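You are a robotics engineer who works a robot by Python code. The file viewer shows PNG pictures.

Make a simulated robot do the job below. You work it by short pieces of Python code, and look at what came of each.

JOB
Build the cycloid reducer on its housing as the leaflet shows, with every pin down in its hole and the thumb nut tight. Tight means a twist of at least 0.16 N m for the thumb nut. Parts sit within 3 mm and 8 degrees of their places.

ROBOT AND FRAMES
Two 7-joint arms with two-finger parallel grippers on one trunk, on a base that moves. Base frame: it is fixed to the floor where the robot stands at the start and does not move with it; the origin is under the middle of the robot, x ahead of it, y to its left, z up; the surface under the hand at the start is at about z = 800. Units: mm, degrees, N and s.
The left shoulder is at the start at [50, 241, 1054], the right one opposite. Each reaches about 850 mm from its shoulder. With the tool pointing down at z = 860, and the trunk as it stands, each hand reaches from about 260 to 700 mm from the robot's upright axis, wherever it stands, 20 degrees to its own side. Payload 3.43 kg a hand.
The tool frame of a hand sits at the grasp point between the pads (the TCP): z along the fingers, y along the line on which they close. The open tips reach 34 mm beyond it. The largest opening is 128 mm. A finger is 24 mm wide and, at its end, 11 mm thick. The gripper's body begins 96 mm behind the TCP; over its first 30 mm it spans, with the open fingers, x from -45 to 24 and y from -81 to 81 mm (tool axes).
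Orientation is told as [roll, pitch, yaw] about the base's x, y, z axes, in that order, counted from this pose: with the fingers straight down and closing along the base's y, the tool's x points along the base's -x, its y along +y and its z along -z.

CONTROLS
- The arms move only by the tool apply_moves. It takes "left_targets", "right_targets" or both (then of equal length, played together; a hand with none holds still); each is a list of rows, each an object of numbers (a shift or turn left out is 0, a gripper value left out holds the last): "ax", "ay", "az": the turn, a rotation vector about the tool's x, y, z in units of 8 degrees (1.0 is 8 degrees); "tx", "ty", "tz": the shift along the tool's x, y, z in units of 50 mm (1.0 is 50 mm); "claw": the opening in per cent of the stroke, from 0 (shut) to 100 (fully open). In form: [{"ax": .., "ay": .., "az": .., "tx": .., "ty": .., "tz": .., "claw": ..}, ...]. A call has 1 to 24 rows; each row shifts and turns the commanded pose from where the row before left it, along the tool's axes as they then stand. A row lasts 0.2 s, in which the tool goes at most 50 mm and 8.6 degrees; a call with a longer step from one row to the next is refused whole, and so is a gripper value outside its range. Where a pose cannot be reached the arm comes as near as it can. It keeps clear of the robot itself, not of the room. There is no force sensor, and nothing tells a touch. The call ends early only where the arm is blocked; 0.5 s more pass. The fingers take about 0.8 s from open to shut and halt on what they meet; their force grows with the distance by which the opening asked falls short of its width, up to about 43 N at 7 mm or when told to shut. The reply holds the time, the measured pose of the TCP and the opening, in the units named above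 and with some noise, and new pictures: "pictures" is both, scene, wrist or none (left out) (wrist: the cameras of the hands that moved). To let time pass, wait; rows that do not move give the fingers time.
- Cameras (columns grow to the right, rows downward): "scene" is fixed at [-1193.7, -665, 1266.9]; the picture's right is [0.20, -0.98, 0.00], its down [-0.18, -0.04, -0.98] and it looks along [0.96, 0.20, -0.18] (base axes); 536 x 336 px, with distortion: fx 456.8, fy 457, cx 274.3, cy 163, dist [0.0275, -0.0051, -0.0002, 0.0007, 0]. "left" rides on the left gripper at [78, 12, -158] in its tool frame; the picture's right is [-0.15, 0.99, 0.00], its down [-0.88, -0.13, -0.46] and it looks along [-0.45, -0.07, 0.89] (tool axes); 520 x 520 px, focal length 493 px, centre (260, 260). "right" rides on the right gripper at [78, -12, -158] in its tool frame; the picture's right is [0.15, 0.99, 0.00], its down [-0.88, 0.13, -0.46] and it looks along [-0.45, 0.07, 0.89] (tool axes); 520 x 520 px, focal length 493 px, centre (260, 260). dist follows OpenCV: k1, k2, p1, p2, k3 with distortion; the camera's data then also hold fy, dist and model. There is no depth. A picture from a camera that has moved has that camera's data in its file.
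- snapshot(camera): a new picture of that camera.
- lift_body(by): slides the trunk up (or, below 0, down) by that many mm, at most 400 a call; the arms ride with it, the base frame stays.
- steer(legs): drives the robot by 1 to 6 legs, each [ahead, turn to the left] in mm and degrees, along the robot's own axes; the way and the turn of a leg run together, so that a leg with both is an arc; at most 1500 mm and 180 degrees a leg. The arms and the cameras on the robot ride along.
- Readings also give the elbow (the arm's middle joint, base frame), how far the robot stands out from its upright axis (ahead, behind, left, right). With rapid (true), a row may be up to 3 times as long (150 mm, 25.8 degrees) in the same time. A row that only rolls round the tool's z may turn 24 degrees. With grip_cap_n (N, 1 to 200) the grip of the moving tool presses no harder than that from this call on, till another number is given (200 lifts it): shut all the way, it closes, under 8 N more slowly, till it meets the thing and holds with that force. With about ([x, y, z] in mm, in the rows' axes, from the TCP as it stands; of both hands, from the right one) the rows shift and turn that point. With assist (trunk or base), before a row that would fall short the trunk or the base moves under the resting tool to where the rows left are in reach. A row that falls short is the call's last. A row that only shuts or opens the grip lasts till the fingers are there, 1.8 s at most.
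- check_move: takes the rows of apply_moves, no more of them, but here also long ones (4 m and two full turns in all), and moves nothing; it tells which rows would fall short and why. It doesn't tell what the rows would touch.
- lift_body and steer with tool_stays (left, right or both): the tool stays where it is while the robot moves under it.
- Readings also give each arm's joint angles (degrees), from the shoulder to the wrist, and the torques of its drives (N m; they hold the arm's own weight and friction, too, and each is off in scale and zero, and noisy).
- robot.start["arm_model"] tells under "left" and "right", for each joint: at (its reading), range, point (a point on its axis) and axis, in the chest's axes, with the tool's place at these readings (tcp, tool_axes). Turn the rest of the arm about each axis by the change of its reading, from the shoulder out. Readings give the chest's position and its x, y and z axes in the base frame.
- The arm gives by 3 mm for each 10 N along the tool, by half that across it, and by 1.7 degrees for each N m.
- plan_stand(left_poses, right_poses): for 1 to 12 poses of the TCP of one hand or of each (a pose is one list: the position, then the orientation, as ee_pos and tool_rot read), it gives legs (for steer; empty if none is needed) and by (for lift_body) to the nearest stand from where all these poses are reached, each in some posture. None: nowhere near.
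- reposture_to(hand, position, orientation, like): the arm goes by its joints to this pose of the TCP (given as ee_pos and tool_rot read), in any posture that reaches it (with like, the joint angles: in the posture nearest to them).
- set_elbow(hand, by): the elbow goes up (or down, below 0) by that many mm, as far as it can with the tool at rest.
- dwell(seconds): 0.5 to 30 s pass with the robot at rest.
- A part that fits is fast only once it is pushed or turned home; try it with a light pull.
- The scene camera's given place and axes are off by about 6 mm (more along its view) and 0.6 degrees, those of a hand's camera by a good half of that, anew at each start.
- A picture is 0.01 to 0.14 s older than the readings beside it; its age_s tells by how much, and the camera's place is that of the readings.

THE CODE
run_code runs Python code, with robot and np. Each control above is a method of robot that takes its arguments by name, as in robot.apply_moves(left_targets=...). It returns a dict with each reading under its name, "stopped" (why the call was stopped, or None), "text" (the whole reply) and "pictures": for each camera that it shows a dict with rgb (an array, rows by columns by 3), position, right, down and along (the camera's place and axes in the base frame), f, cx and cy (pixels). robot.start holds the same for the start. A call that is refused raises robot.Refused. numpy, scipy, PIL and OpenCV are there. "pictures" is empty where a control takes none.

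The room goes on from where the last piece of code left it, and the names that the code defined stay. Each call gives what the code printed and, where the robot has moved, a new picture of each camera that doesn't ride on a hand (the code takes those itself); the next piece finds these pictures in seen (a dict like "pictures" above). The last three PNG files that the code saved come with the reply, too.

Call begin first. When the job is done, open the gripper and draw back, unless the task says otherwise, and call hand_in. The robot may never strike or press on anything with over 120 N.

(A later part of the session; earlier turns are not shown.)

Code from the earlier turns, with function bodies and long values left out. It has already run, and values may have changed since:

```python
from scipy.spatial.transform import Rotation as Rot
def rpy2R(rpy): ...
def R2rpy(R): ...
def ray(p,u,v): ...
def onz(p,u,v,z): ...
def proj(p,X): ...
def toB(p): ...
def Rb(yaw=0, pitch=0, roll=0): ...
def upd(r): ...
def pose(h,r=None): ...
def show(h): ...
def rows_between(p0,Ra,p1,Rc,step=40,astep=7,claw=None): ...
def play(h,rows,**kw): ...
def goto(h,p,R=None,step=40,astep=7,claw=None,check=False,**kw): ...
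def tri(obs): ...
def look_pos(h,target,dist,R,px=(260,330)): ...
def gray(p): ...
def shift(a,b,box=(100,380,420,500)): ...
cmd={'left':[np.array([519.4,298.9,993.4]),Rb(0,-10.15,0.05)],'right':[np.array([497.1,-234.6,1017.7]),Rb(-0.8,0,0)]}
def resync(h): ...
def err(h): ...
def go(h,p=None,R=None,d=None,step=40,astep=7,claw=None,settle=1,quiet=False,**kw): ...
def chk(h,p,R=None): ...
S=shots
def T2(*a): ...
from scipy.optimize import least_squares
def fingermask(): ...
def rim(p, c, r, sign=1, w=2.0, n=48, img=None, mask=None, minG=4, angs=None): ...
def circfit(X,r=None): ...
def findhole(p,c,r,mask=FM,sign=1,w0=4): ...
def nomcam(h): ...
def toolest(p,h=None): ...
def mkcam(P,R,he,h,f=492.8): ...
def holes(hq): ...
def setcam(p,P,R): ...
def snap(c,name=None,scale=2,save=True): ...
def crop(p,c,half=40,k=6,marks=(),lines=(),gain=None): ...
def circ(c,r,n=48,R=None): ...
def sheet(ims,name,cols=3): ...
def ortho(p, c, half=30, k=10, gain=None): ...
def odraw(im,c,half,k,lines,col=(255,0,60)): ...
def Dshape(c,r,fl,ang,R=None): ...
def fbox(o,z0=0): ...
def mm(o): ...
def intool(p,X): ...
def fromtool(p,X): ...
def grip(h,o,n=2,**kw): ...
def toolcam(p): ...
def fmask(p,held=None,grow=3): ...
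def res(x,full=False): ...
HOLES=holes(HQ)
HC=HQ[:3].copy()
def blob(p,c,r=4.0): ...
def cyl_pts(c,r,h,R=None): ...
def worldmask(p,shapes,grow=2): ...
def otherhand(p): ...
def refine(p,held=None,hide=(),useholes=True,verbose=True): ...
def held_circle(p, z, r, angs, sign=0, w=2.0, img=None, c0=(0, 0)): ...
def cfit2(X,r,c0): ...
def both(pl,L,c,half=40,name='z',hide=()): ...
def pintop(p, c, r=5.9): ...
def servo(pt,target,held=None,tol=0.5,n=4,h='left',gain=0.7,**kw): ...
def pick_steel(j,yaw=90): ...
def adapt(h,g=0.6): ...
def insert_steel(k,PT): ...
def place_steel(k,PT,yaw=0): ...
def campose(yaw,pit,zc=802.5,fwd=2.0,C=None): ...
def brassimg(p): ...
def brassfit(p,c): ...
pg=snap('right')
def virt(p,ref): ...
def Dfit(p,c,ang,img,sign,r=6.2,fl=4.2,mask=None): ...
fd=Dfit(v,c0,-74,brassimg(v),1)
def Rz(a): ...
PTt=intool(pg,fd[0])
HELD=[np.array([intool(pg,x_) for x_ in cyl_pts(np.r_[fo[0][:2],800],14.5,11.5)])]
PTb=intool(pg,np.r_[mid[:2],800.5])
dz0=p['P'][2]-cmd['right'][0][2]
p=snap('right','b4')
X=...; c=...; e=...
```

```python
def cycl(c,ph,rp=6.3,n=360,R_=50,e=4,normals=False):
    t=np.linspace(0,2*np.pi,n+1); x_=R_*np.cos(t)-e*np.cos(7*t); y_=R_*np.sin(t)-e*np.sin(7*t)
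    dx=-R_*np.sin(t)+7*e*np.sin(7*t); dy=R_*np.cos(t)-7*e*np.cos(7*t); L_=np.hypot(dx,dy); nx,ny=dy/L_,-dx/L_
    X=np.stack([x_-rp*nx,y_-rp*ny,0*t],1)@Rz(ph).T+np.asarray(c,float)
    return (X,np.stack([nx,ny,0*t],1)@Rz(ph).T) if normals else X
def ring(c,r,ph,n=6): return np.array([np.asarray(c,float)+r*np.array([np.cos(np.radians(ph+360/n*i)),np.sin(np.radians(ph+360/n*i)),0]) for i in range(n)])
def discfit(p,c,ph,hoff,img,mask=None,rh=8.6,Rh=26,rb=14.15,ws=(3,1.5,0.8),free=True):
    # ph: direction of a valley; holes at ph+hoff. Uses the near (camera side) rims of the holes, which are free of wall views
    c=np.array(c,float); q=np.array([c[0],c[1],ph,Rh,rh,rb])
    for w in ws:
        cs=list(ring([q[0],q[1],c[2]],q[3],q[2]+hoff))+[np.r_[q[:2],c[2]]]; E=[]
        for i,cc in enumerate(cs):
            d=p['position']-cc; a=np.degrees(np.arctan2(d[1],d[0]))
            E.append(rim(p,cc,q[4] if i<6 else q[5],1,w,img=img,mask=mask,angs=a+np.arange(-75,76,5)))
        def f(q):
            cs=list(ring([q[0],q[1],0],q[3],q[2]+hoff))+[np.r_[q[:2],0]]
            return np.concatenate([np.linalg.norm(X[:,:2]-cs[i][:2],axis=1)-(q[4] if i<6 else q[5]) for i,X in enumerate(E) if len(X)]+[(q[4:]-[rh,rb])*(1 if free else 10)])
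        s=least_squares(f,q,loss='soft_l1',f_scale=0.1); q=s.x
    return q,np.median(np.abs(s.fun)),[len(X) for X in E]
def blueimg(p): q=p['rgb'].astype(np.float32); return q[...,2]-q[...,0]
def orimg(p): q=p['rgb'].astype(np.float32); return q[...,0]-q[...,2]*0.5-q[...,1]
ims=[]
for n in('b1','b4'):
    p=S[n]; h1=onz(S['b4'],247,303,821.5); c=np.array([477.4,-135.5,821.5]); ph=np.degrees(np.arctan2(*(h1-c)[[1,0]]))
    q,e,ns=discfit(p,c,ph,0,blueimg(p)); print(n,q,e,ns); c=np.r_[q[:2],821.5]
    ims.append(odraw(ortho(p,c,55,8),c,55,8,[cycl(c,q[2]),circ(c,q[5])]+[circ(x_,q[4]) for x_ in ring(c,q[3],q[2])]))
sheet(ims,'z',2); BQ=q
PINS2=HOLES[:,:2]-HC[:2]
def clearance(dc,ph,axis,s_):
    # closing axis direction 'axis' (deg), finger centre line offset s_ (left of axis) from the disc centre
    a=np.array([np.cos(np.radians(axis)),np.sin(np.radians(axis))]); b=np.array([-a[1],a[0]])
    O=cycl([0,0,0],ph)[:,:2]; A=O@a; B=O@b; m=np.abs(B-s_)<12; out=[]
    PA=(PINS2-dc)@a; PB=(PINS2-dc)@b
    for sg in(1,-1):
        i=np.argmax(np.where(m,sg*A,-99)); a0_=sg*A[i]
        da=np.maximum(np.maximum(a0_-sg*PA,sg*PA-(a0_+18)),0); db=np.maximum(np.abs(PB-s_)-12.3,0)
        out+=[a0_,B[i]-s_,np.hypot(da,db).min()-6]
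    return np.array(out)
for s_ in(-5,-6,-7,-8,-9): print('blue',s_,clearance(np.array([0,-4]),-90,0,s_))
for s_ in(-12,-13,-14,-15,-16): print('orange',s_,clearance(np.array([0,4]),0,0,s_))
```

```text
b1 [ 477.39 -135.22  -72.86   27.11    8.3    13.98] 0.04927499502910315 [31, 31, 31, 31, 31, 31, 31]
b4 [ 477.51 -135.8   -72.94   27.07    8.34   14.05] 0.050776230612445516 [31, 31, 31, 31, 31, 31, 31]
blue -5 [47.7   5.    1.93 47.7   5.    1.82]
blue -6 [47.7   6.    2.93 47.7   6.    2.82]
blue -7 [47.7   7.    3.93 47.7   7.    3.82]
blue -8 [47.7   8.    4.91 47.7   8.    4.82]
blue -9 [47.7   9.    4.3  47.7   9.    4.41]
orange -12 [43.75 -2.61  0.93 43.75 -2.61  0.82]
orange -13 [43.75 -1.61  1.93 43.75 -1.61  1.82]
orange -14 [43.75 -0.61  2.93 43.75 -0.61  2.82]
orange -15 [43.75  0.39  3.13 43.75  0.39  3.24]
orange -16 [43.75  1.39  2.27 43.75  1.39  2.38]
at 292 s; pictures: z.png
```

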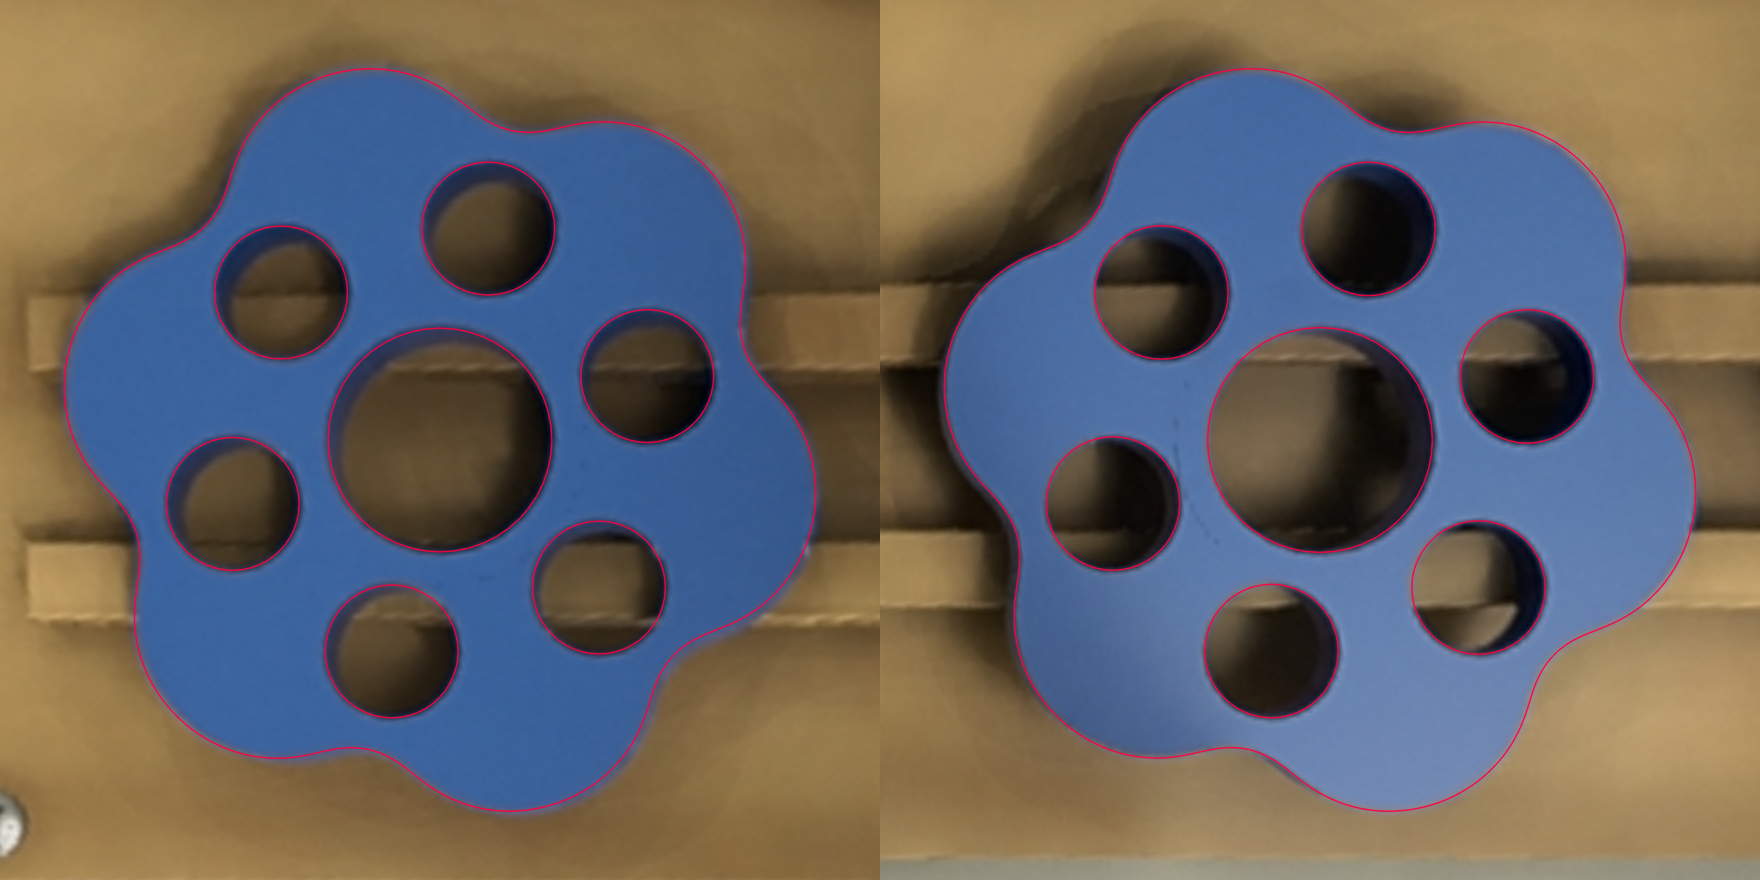

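```python
def turn(h,dyaw,about=None,**kw):
    P,R=cmd[h]; a=P if about is None else np.asarray(about,float)
    return go(h,a+Rz(dyaw)@(P-a),Rz(dyaw)@R,**kw)
def level(h,p,Rwant,**kw):
    # command the change that takes the measured orientation to Rwant
    go(h,R=Rwant@p['RR'].T@cmd[h][1],**kw)
ZB=821.5; c=np.r_[BQ[:2],ZB]; R=Rb(BQ[2]); G=np.array([6.5,0,34-8.5])
go('right',c-R@G+[0,0,25],R,claw=mm(112),settle=2)
for i in range(3):
    p=snap('right'); q,e_,ns=discfit(p,c,BQ[2],0,blueimg(p),mask=fmask(p),rh=8.33,Rh=27.1,rb=14.05); c=np.r_[q[:2],ZB]; R=Rb(q[2])
    e=c-R@G-p['P']; print(q,e_,'pos err',e,'rot err',np.degrees(Rot.from_matrix(R@p['RR'].T).as_rotvec()))
    if i==2: break
    go('right',d=e+[0,0,12 if i==0 else 0],R=R@p['RR'].T@cmd['right'][1],step=8,settle=2,quiet=True)
p=snap('right','a')
```

```text
right [ 479.41 -142.01  872.  ] err [ 1.05 -0.49 -1.3   0.09 -0.29 -0.26] open 111.6 q6,7 [84.3, -24.6] elb [ 415. -436. 1138.]
[ 477.92 -135.54  -72.91   27.13    8.41   14.16] 0.04915753666656819 pos err [ -0.51   1.37 -24.43] rot err [-0.19  0.26  0.25]
[ 477.61 -134.65  -72.91   27.13    8.42   14.16] 0.05014269313893571 pos err [  0.53  -1.2  -12.07] rot err [ 0.32 -0.16  0.24]
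[ 477.57 -135.36  -72.94   27.15    8.44   14.2 ] 0.04998325288506145 pos err [ 0.38  0.72 -1.04] rot err [-0.06  0.17 -0.27]
at 296 s; pictures: scene, a.png
```

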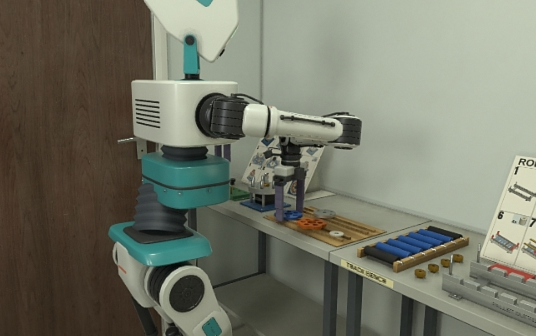

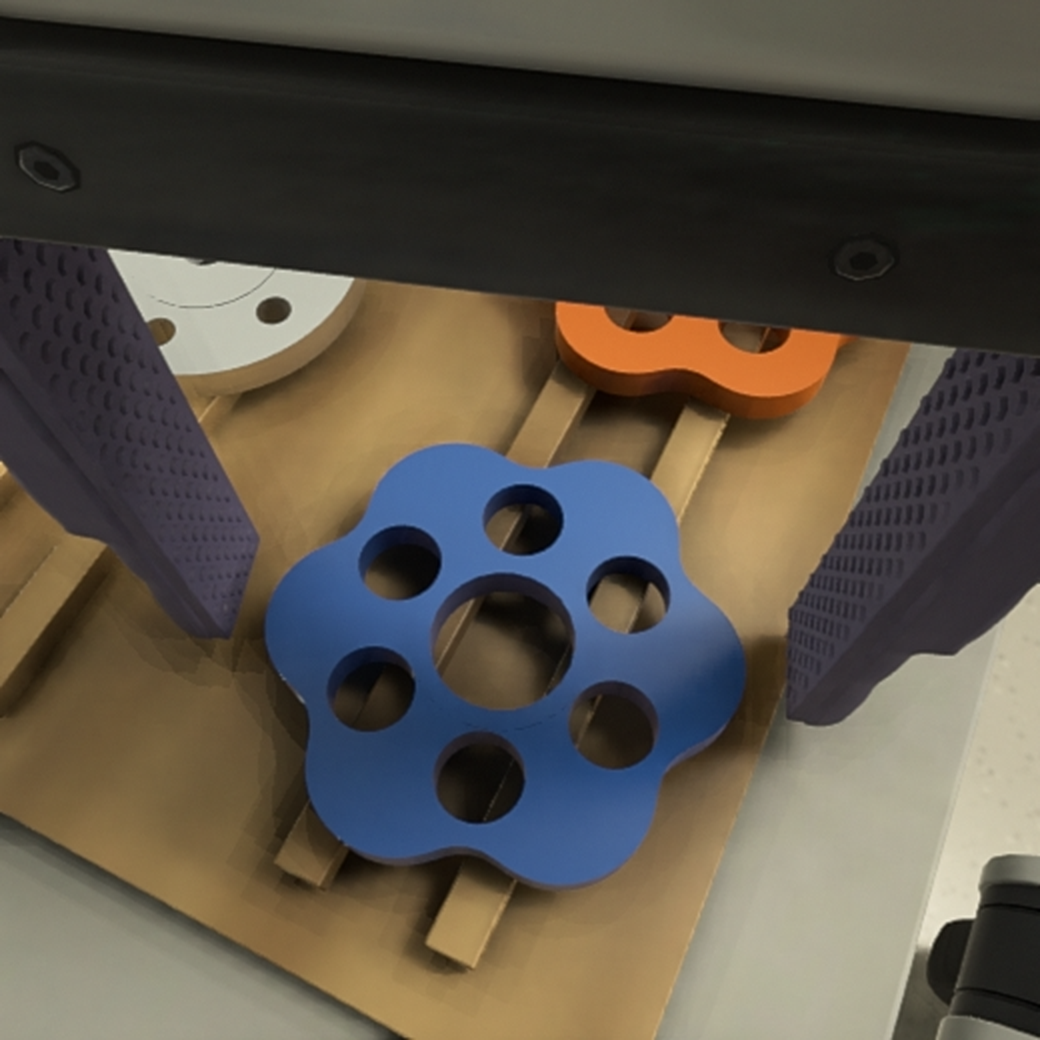

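```python
def posefit(p,T,circles,imgs,mask=None,ws=(2,1,0.8),prior=(3,3,1.5,3,3,5)):
    # T=(origin,R): part frame (z up, top face z=0) in the frame of camera dict p. circles: (centre,r,sign,arc,imgkey)
    O,Rp=T; d=np.zeros(6)
    def local(d):
        Rn=Rp@Rot.from_rotvec(np.radians(d[3:])).as_matrix(); On=O+Rp@d[:3]; q=dict(p)
        q['position']=Rn.T@(p['position']-On)
        for k in('right','down','along'): q[k]=Rn.T@p[k]
        return q,On,Rn
    for w in ws:
        q,_,_=local(d); E=[]
        for c,r_,sg,arc,key in circles:
            dd=q['position']-c; a=np.degrees(np.arctan2(dd[1],dd[0]))
            X=rim(q,np.array(c,float),r_,sg,w,img=imgs[key],mask=mask,angs=a+arc)
            if len(X)>3: E.append((np.array(c,float),r_,proj(q,X)))
        def f(d):
            cam,_,_=local(d); out=[]
            for c,r_,uv in E:
                D=cam['along']+np.outer((uv[:,0]-259.5)/492.8,cam['right'])+np.outer((uv[:,1]-259.5)/492.8,cam['down'])
                X=cam['position']+D*((c[2]-cam['position'][2])/D[:,2])[:,None]
                e=(np.linalg.norm(X[:,:2]-c[:2],axis=1)-r_)/0.12
                out.append(0.5*np.sign(e)*np.sqrt(np.log1p(e*e)))
            return np.concatenate(out+[d/np.array(prior)])
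        s=least_squares(f,d); d=s.x
    q,On,Rn=local(d)
    return (On,Rn),d,np.median(np.abs(s.fun)),[len(e[2]) for e in E]
NEAR=np.arange(-85,86,5)
def disccirc(hoff): return [(c_,8.42,1,NEAR,0) for c_ in ring([0,0,0],27.13,hoff)]+[(np.zeros(3),14.17,1,NEAR,0)]
def w2t(p,O,R): return intool(p,O),p['RR'].T@R
def t2w(p,T): return fromtool(p,T[0]),p['RR']@T[1]
def eul(R): return Rot.from_matrix(R).as_euler('xyz',degrees=True)
T0=w2t(p,c,Rz(q[2]))
T1,d,m,ns=posefit(toolcam(p),T0,disccirc(0),[blueimg(p)],fmask(p)); print('before',T1[0],d,m,ns)
print(grip('right',0,grip_cap_n=30)); p=snap('right')
T2_,d,m,ns=posefit(toolcam(p),T1,disccirc(0),[blueimg(p)],fmask(p)); print('gripped',T2_[0],d,m,ns)
go('right',d=[0,0,30],step=8,settle=2); p=snap('right','a')
TD,d,m,ns=posefit(toolcam(p),T2_,disccirc(0),[blueimg(p)],fmask(p)); print('lifted',TD[0],d,m,ns,eul(t2w(p,TD)[1]))
```

```text
before [ 7.03  0.53 26.71] [ 0.04  0.   -0.17  0.28 -0.46  0.04] 0.19749848490053412 [35, 35, 35, 35, 35, 35, 35]
93.9
gripped [ 7.06 -0.16 26.58] [-0.03 -0.69  0.13 -0.14  0.08 -0.02] 0.19661925786168782 [35, 35, 35, 35, 35, 35, 35]
   right [ 479.44 -141.84  877.49] err [-0.76 -0.88 -0.89 -0.16 -0.31 -0.25] open 93.9 q6,7 [84.2, -24.9] elb [ 420. -434. 1146.]
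lifted [ 7.1  -0.23 26.84] [-0.04 -0.07 -0.26 -0.    0.06 -0.03] 0.21646606072899557 [35, 35, 35, 35, 35, 35, 35] [  0.15  -0.36 -72.99]
at 299 s; pictures: scene, a.png
```

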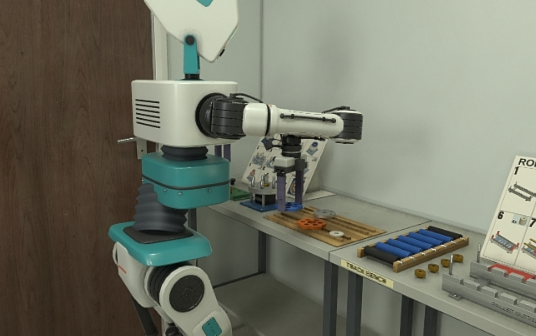

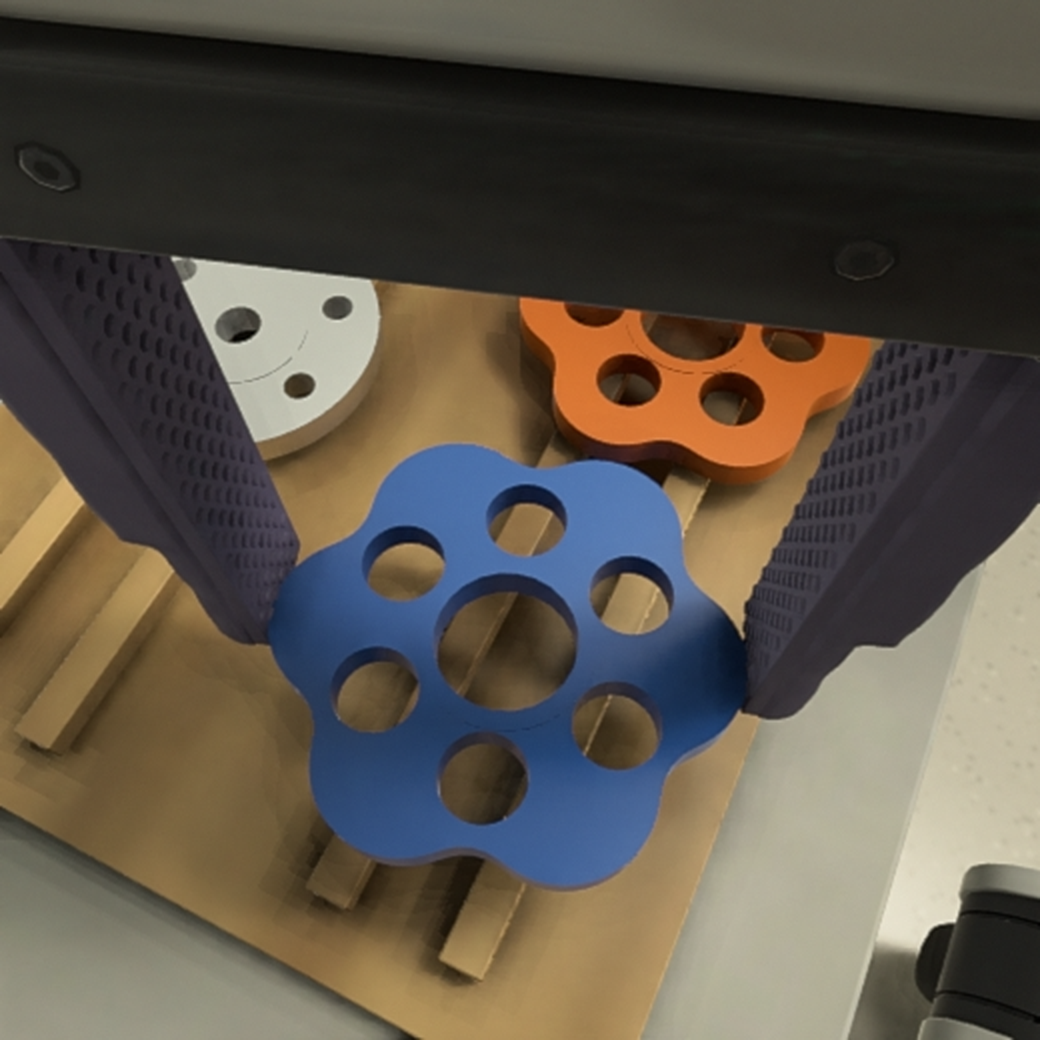

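```python
go('left',[480,250,990],claw=100)
for y in(100,200,290): go('left',R=Rb(y),astep=8.3,settle=0,quiet=True)
show('left')
ROBSL=Rb(-65,-52); POBSL=look_pos('left',HC+[0,0,22],345,ROBSL,(260,320)); print(POBSL,chk('left',POBSL,ROBSL))
```

```text
left [480. 250. 990.] err [ 1.22  0.95  0.2  -0.   -0.2  -0.  ] open 128.0 q6,7 [102.4, -136.0] elb [ 256.  440. 1162.]
left pos [479.9 249.9 990.5] rpy [  0.2   0.2 -70. ] open 128.0 q [77.8, 71.2, -66.9, 115.6, -88.8, 102.2, 154.6] elb [ 257.  440. 1161.] chestz 1179.7 t 308.1
[462.03 197.91 968.6 ] every row is in reach
at 308 s; pictures: scene
```

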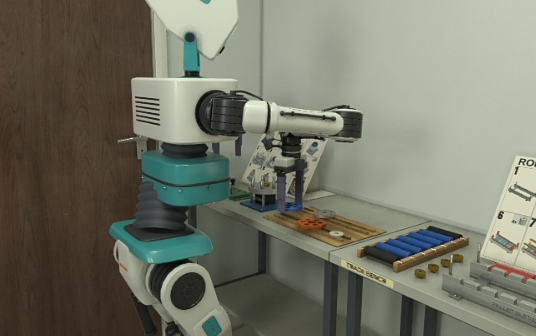

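```python
go('left',POBSL,ROBSL); show('left')
def toolfor(T,O,R):
    Rt=R@T[1].T; return np.asarray(O,float)-Rt@T[0],Rt
CBLUE=HC+4.0*np.array([0,-1,0]); RBLUE=Rz(-89.93)
P,R=toolfor(TD,CBLUE+[0,0,10+55],RBLUE); print(P,R2rpy(R))
go('right',d=[0,0,110]); print(chk('right',P+[0,0,20],R))
go('right',P+[0,0,20],R); go('right',P,settle=2); show('right')
def heldD(T): 
    O=cycl([0,0,0],0,n=72); return [np.vstack([O,O-[0,0,10]])@T[1].T+T[0]]
pr=refine(snap('right','a'),held=heldD(TD)); Tw=t2w(pr,TD); print(Tw[0]-CBLUE,eul(Tw[1]))
pl=refine(snap('left','b'),hide=[fromtool(pr,heldD(TD)[0])])
```

```text
left [462.03 197.91 968.6 ] err [ 1.29  0.54  0.5   0.06 -0.38  0.07] open 128.0 q6,7 [41.8, 109.2] elb [ 109.  462. 1198.]
left pos [463.3 198.5 969.1] rpy [  0.6 -52.1 -65.4] open 128.0 q [62.2, 100.2, -78.8, 122.0, -43.9, 41.8, 109.2] elb [ 109.  462. 1198.] chestz 1179.7 t 310.1
[522.75  43.79 967.37] [  0.04   0.32 -89.65]
   right [ 479.44 -141.84  987.49] err [-0.89  0.19  0.41 -0.16 -0.31 -0.25] open 93.9 q6,7 [93.7, -24.5] elb [ 420. -436. 1205.]
every row is in reach
   right [522.75  43.79 987.37] err [ 0.38  0.72 -0.37 -0.02 -0.16 -0.25] open 93.9 q6,7 [92.8, -14.7] elb [ 428. -241. 1206.]
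   right [522.75  43.79 967.37] err [ 0.43 -0.42 -1.27 -0.02 -0.06 -0.25] open 93.9 q6,7 [90.9, -14.9] elb [ 429. -244. 1195.]
right pos [523.2  43.4 966.1] rpy [  0.1   0.3 -89.9] open 93.9 q [92.9, -12.9, -89.4, 63.2, -87.5, 90.9, -14.9] elb [ 429. -244. 1195.] chestz 1179.7 t 313.4
   refine right [-0.04 -0.25  0.15 -0.01  0.    0.01] [73, 9, 24] med 0.15
[ 0.75 -0.97 64.68] [  0.05  -0.06 -90.07]
   refine left [-0.58 -0.17  0.42  0.    0.02 -0.05] [70, 24, 21, 24] med 0.31
at 313 s; pictures: scene, a.png, b.png
```

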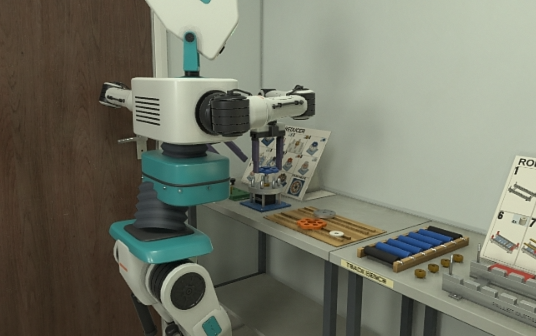

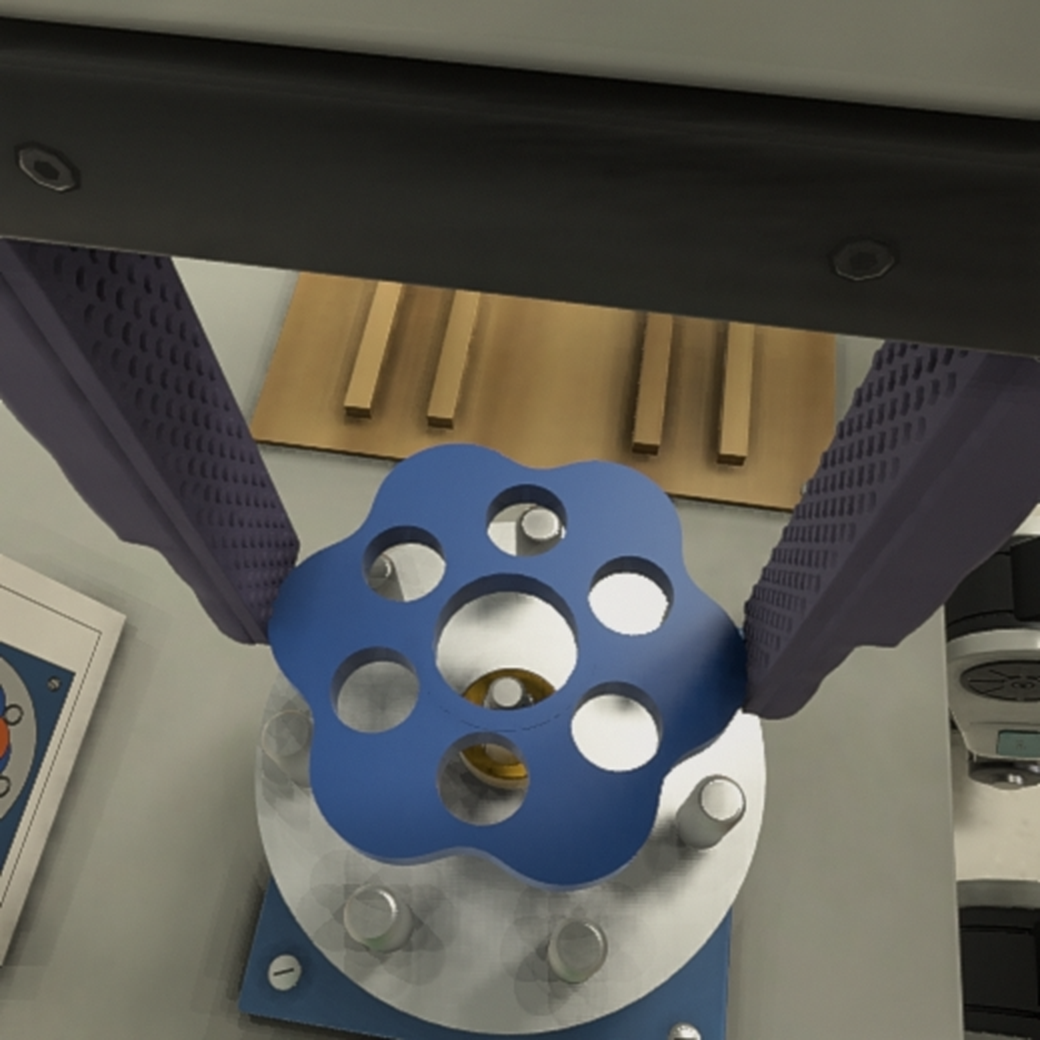

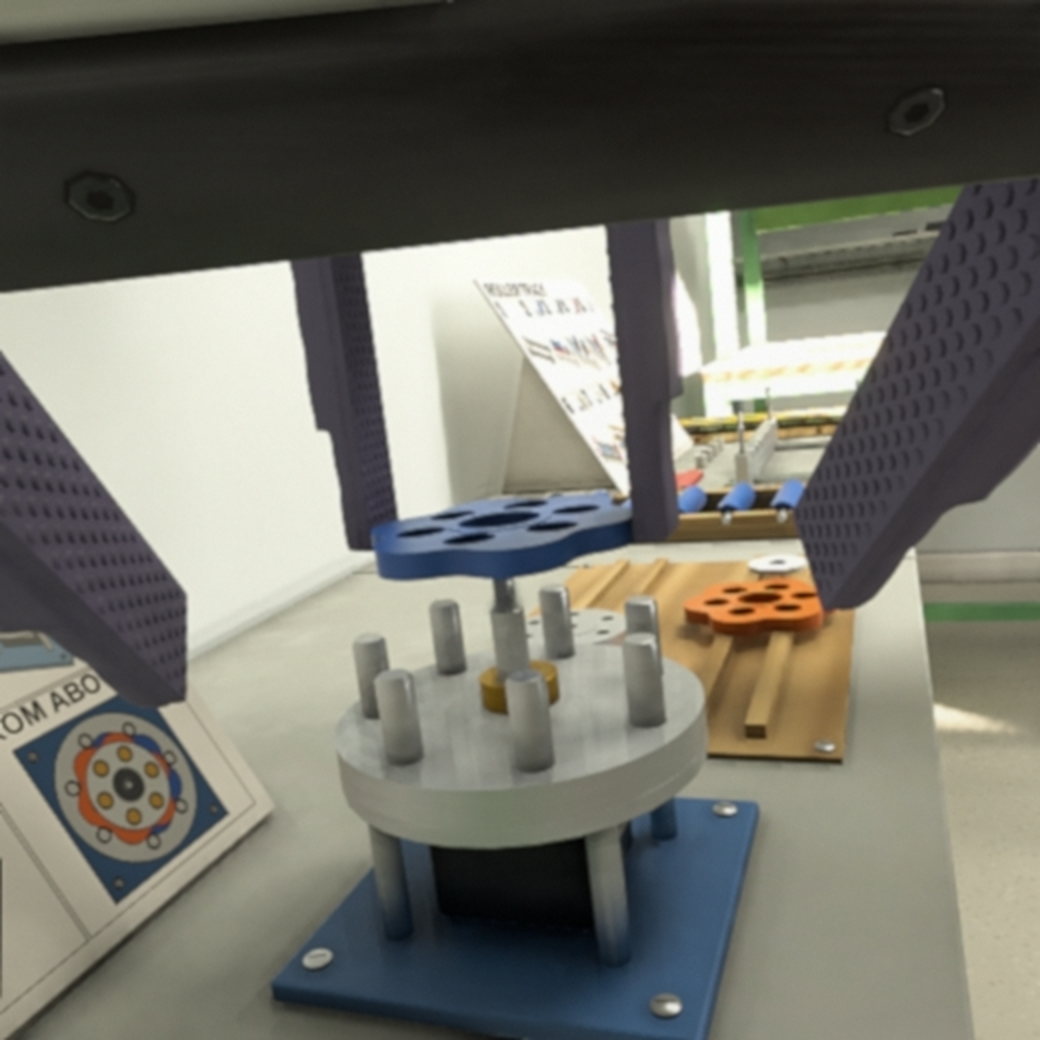

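```python
def dstate(C,Rw,imgf,hoff,thick=10):
    global TD
    p=refine(snap('right'),held=heldD(TD),verbose=False)
    Tn,d,m,ns=posefit(toolcam(p),TD,disccirc(hoff),[imgf(p)],fmask(p)|worldmask(p,[cyl_pts(HC+[0,0,10],6.5,38)]),prior=(2,2,0.7,2,2,3))
    Tw=t2w(p,Tn); e=C-Tw[0]; hb=Tw[0][2]-thick-HC[2]; e[2]=0; ang=eul(Tw[1]@Rw.T)
    print('  err',e[:2],'bottom',round(hb,2),'angles',ang,'slip',d,'dz',round(p['P'][2]-cmd['right'][0][2],2))
    return p,e,hb,ang,Tn
p,e,hb,ang,_=dstate(CBLUE,RBLUE,blueimg,0)
go('right',d=e+[0,0,31-hb],step=8,settle=2,quiet=True)
for i in range(5):
    p,e,hb,ang,_=dstate(CBLUE,RBLUE,blueimg,0)
    if np.linalg.norm(e)<0.45 or i==4: break
    go('right',d=e*0.8,settle=2,quiet=True)
go('right',d=e*0.5+[0,0,23.5-hb],step=2,settle=2,quiet=True)
p,e,hb,ang,_=dstate(CBLUE,RBLUE,blueimg,0)
pl=refine(snap('left'),hide=[fromtool(p,heldD(TD)[0])],verbose=False)
sheet([crop(p,HC+[0,0,25],150,3),crop(pl,HC+[0,0,20],112,4)],'z',2)
```

```text
err [-0.78  0.9 ] bottom 54.24 angles [-0.57 -0.6  -0.16] slip [-0.07  0.02 -0.45  0.55 -0.51 -0.02] dz -0.29
  err [ 0.14 -0.16] bottom 31.02 angles [-0.23  0.08 -0.2 ] slip [-0.1  -0.    0.01 -0.14 -0.19 -0.08] dz -0.73
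  err [-0.48 -0.9 ] bottom 24.6 angles [-0.   -0.41 -0.1 ] slip [ 0.01 -0.01 -0.15  0.32  0.01  0.05] dz 0.52
at 316 s; pictures: scene, z.png
```

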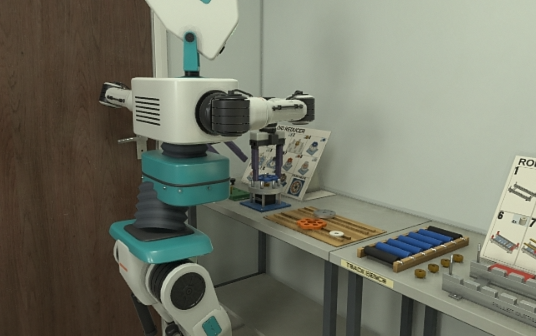

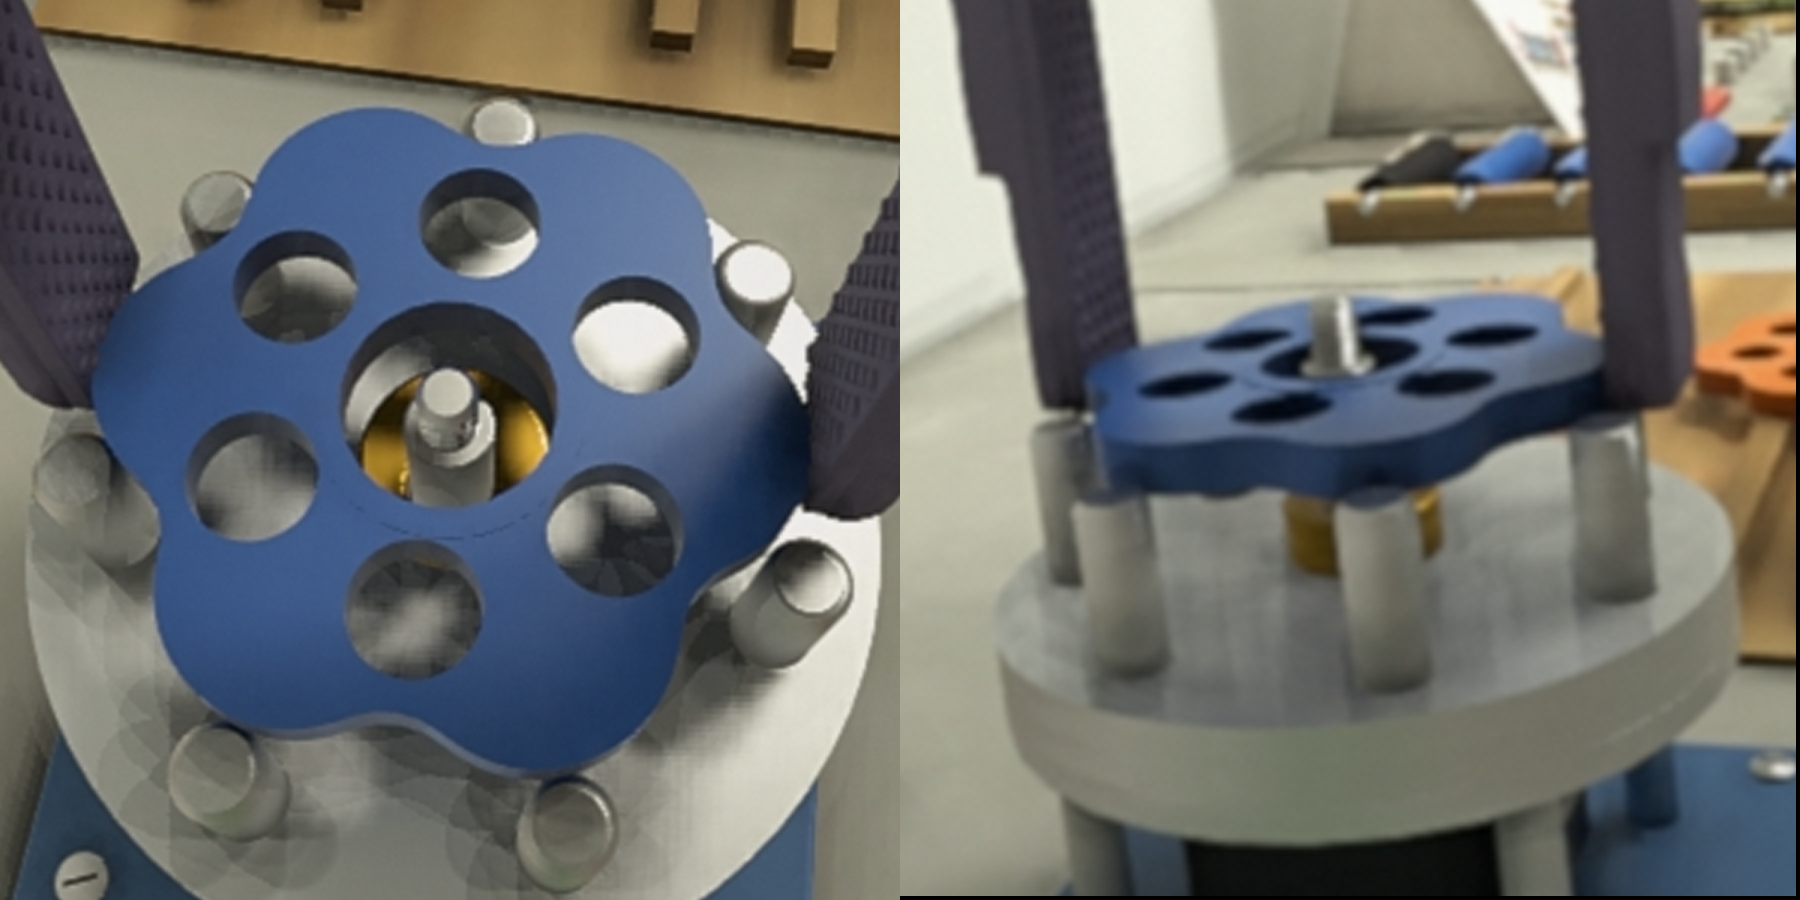

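```python
go('right',d=e*0.7+[0,0,19-hb],step=2,settle=2,quiet=True); p,e,hb,ang,_=dstate(CBLUE,RBLUE,blueimg,0)
assert hb<21 and np.abs(ang).max()<2
go('right',d=e*0.7+[0,0,13-hb],step=3,settle=2,quiet=True)
for i in range(4):
    p,e,hb,ang,_=dstate(CBLUE,RBLUE,blueimg,0)
    if np.linalg.norm(e)<0.4 or i==3: break
    go('right',d=e*0.8,settle=2,quiet=True)
go('right',d=e*0.5+[0,0,6.5-hb],step=2,settle=2,quiet=True); p,e,hb,ang,_=dstate(CBLUE,RBLUE,blueimg,0)
pl=refine(snap('left'),hide=[fromtool(p,heldD(TD)[0])],verbose=False)
sheet([crop(p,HC+[0,0,15],150,3),crop(pl,HC+[0,0,20],112,4)],'z',2)
```

```text
err [-0.61 -0.89] bottom 19.26 angles [-0.05  0.07 -0.14] slip [-0.03 -0.04  0.25 -0.15 -0.03  0.03] dz 0.38
  large err right [ 2.86 -1.4  -0.05 -0.02 -0.06 -0.25]
  err [-0.88  0.86] bottom 12.62 angles [-0.4   0.06 -0.13] slip [-0.07 -0.    0.34 -0.12 -0.35  0.01] dz -0.1
  err [0.12 0.09] bottom 12.56 angles [-0.36 -0.01 -0.12] slip [-0.08 -0.01  0.41 -0.07 -0.29  0.02] dz -0.22
  err [ 0.71 -0.51] bottom 9.73 angles [-0.41  0.17 -0.23] slip [-0.14 -0.01  0.5  -0.39 -0.4  -0.05] dz 2.91
at 320 s; pictures: scene, z.png
```

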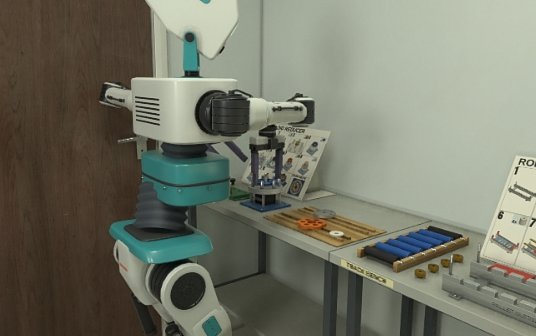

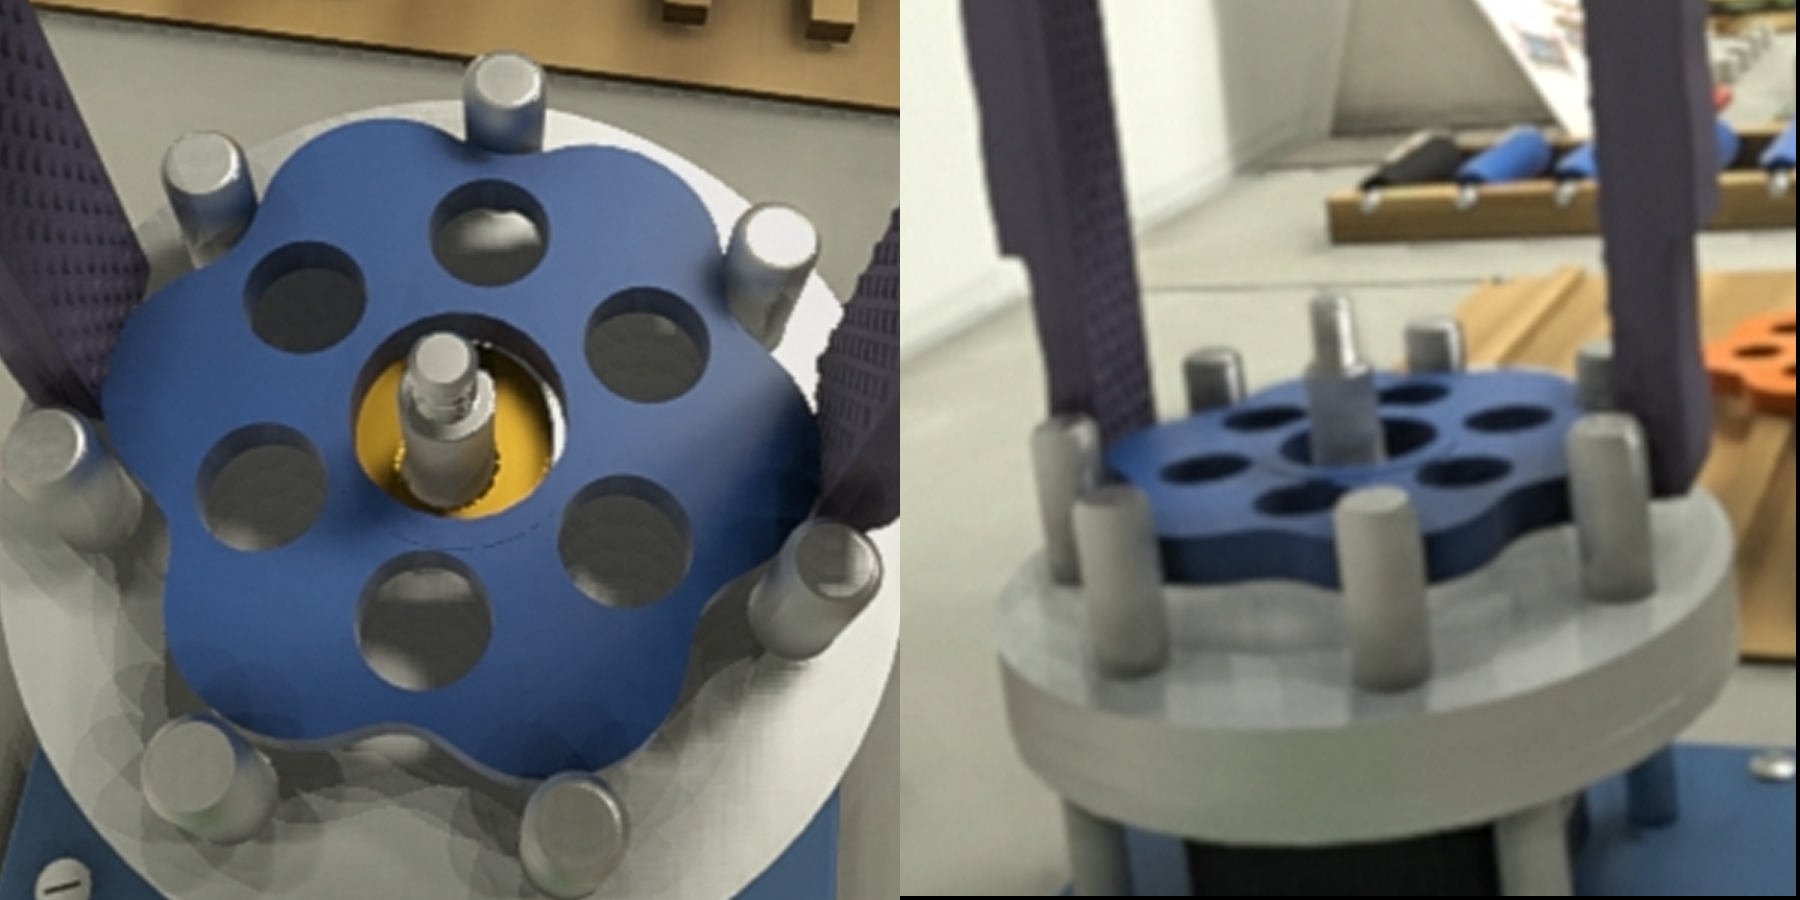

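```python
def camcentre(p,z=9.5,c0=None):
    c=(CBLUE if c0 is None else c0)+[0,0,z]; img=brassimg(p)
    for w in(2,1):
        X=rim(p,c,14,-1,w,img=img,angs=np.arange(175,252,3),minG=8); c,_,e=cfit2(X,14.0,c)
    return c-HC,len(X),e
print(camcentre(p))
go('right',d=[1.0,-0.6,3.5],settle=2,quiet=True); p,e,hb,ang,_=dstate(CBLUE,RBLUE,blueimg,0)
c=CBLUE+[0,0,10]; Tw=t2w(p,TD)
sheet([odraw(ortho(p,c,20,20),c,20,20,[circ(c,14)])],'z',1)
```

```text
(array([-1.26, -2.79,  9.5 ]), 25, np.float64(0.47998335588714625))
  err [-0.77  0.72] bottom 10.26 angles [-0.56  0.19 -0.16] slip [-0.1   0.01  0.36 -0.25 -0.56 -0.03] dz 0.08
at 321 s; pictures: scene, z.png
```

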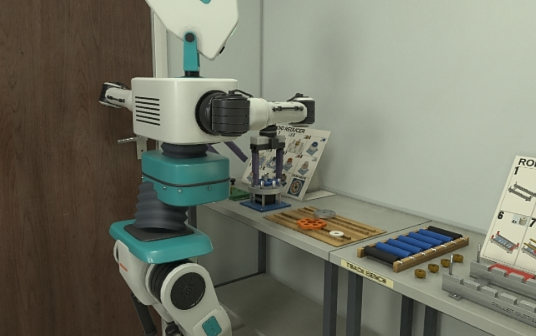

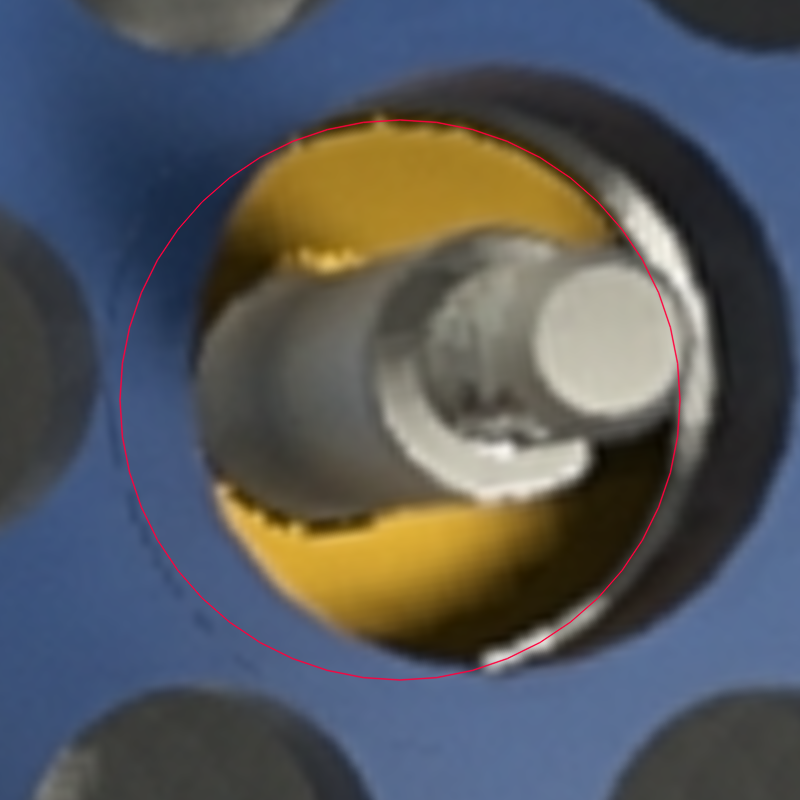

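```python
def path(h,offs,settle=2,**kw):
    # offs: list of world offsets from the present commanded position (orientation kept)
    P,R=cmd[h]; rows=[]; prev=np.zeros(3)
    for o in offs:
        o=np.array(o,float); t=R.T@(o-prev)/50; prev=o; rows.append(dict(tx=float(t[0]),ty=float(t[1]),tz=float(t[2])))
    r=play(h,rows+[{}]*settle,**kw); cmd[h][0]=P+prev; return r
c0=np.array([-0.5,0.75,0])
offs=[c0+[0,0,-0.5],c0+[0,0,-1.6]]+[c0+[0.7*np.cos(a),0.7*np.sin(a),-1.8] for a in np.radians(np.arange(0,360,45))]+[c0+[0,0,-2.5]]
path('right',offs); p,e,hb,ang,_=dstate(CBLUE,RBLUE,blueimg,0)
c=CBLUE+[0,0,10]
sheet([odraw(ortho(p,c,20,20),c,20,20,[circ(c,14)])],'z',1)
```

```text
err [ 0.16 -0.58] bottom 9.65 angles [-0.6   0.05 -0.21] slip [-0.1   0.01  0.37 -0.18 -0.58 -0.02] dz 1.96
at 324 s; pictures: scene, z.png
```

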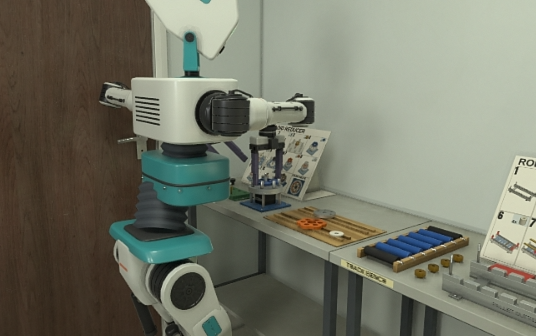

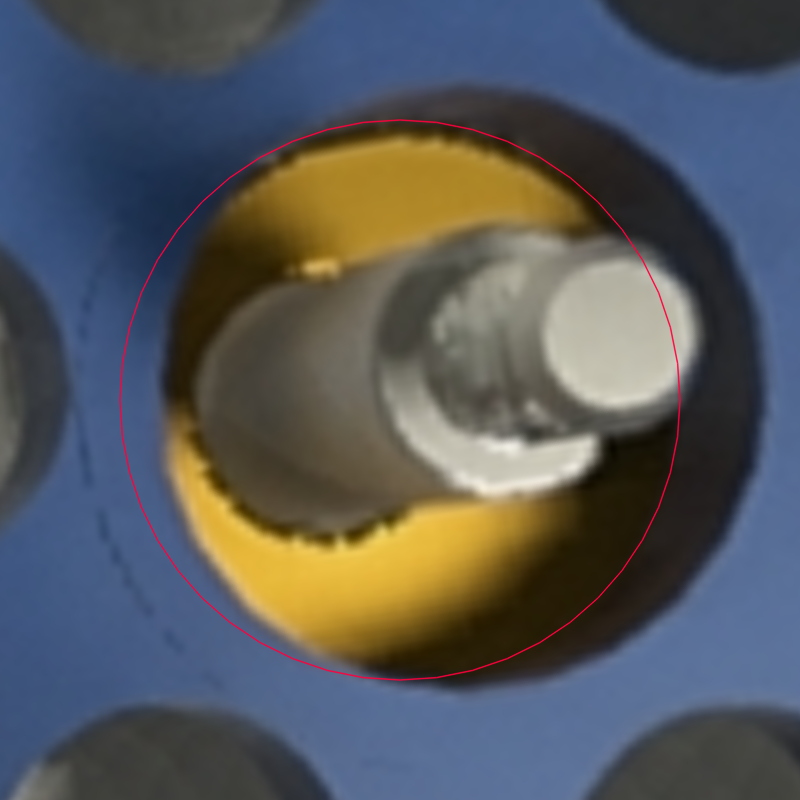

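```python
for i in range(4):
    c0=e.copy()
    offs=[c0*1.0+[0,0,0.3]]+[c0+o for o in ([0,-1.2,0],[0,1.2,0],[0,0,0],[1.3,0,0],[-1.3,0,0],[0,0,0])]
    if i%2: offs=[c0]+[c0+o for o in ([.9,-.9,0],[-.9,.9,0],[0,0,0],[.9,.9,0],[-.9,-.9,0],[0,0,0])]
    offs=[o for o in offs for _ in range(2)]
    path('right',offs); p,e,hb,ang,_=dstate(CBLUE,RBLUE,blueimg,0)
    if hb<8.6: break
sheet([odraw(ortho(p,c,20,20),c,20,20,[circ(c,14)])],'z',1)
```

```text
err [-0.19 -0.16] bottom 7.63 angles [-0.74  0.39 -0.23] slip [-0.16  0.04  0.37 -0.44 -0.74 -0.09] dz -0.06
at 327 s; pictures: scene, z.png
```

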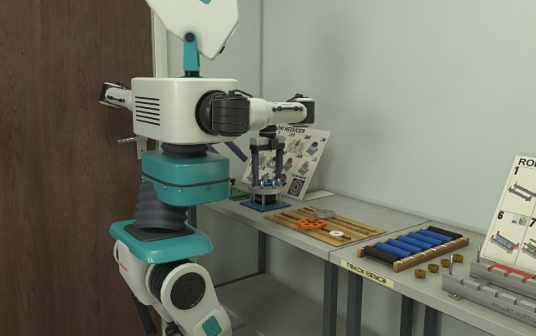

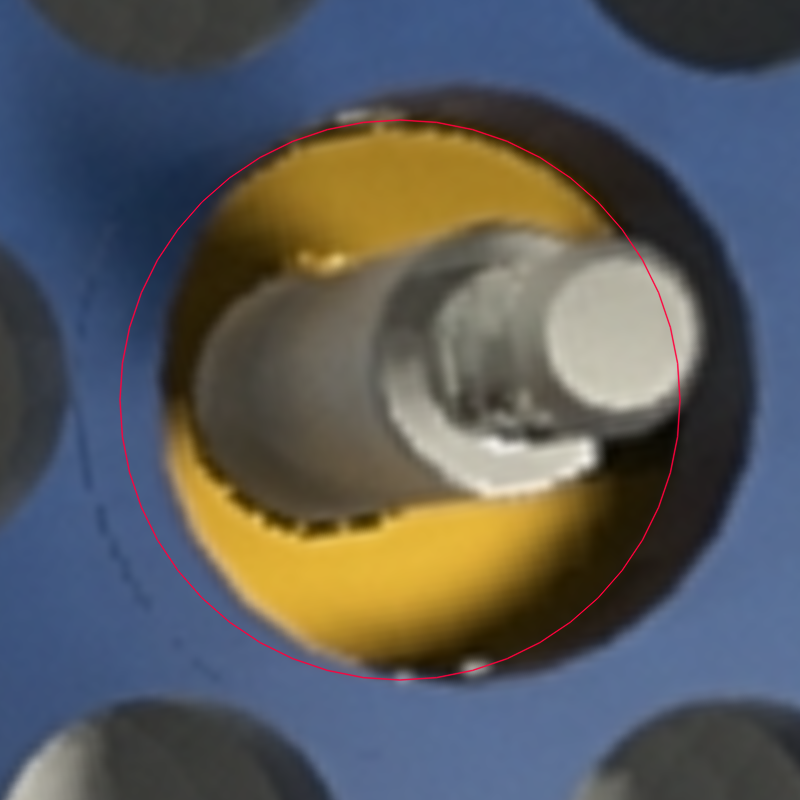

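```python
go('right',d=[0,0,-1.5-hb],step=2,settle=2,quiet=True); p,e,hb,ang,_=dstate(CBLUE,RBLUE,blueimg,0)
if hb<1:
    go('right',d=[0,0,1],quiet=True); grip('right',104); go('right',d=[0,0,40],step=8,settle=2,quiet=True)
    EXTRA=[np.vstack([cycl(CBLUE,-90,n=72),cycl(CBLUE+[0,0,10],-90,n=72)])]
    pr=refine(snap('right','a')); pl=refine(snap('left'))
    Tb,d,m,ns=posefit(pr,(CBLUE+[0,0,10],RBLUE),disccirc(0),[blueimg(pr)],fmask(pr)|worldmask(pr,[cyl_pts(HC+[0,0,10],6.5,38)]+[cyl_pts(h_+[0,0,10],6.5,18) for h_ in HOLES])); print(Tb[0]-HC,eul(Tb[1]),m,ns)
    sheet([crop(pl,HC+[0,0,15],112,4,lines=[cycl(CBLUE+[0,0,10],-90)])],'z',1)
```

```text
err [-0.14 -0.23] bottom -0.76 angles [-0.46  0.01 -0.12] slip [-0.14  0.09 -0.18 -0.15 -0.47  0.02] dz 1.22
   refine right [ 0.13  0.03 -0.31  0.01 -0.02  0.  ] [115, 12, 24] med 0.16
   refine left [-0.55 -0.25  0.56 -0.02  0.01 -0.05] [51, 24, 21, 24] med 0.29
[ 0.81 -4.15  9.07] [  0.26  -0.46 -90.45] 0.20767683177829813 [35, 35, 35, 35, 35, 35, 35]
at 332 s; pictures: scene, a.png, z.png
```

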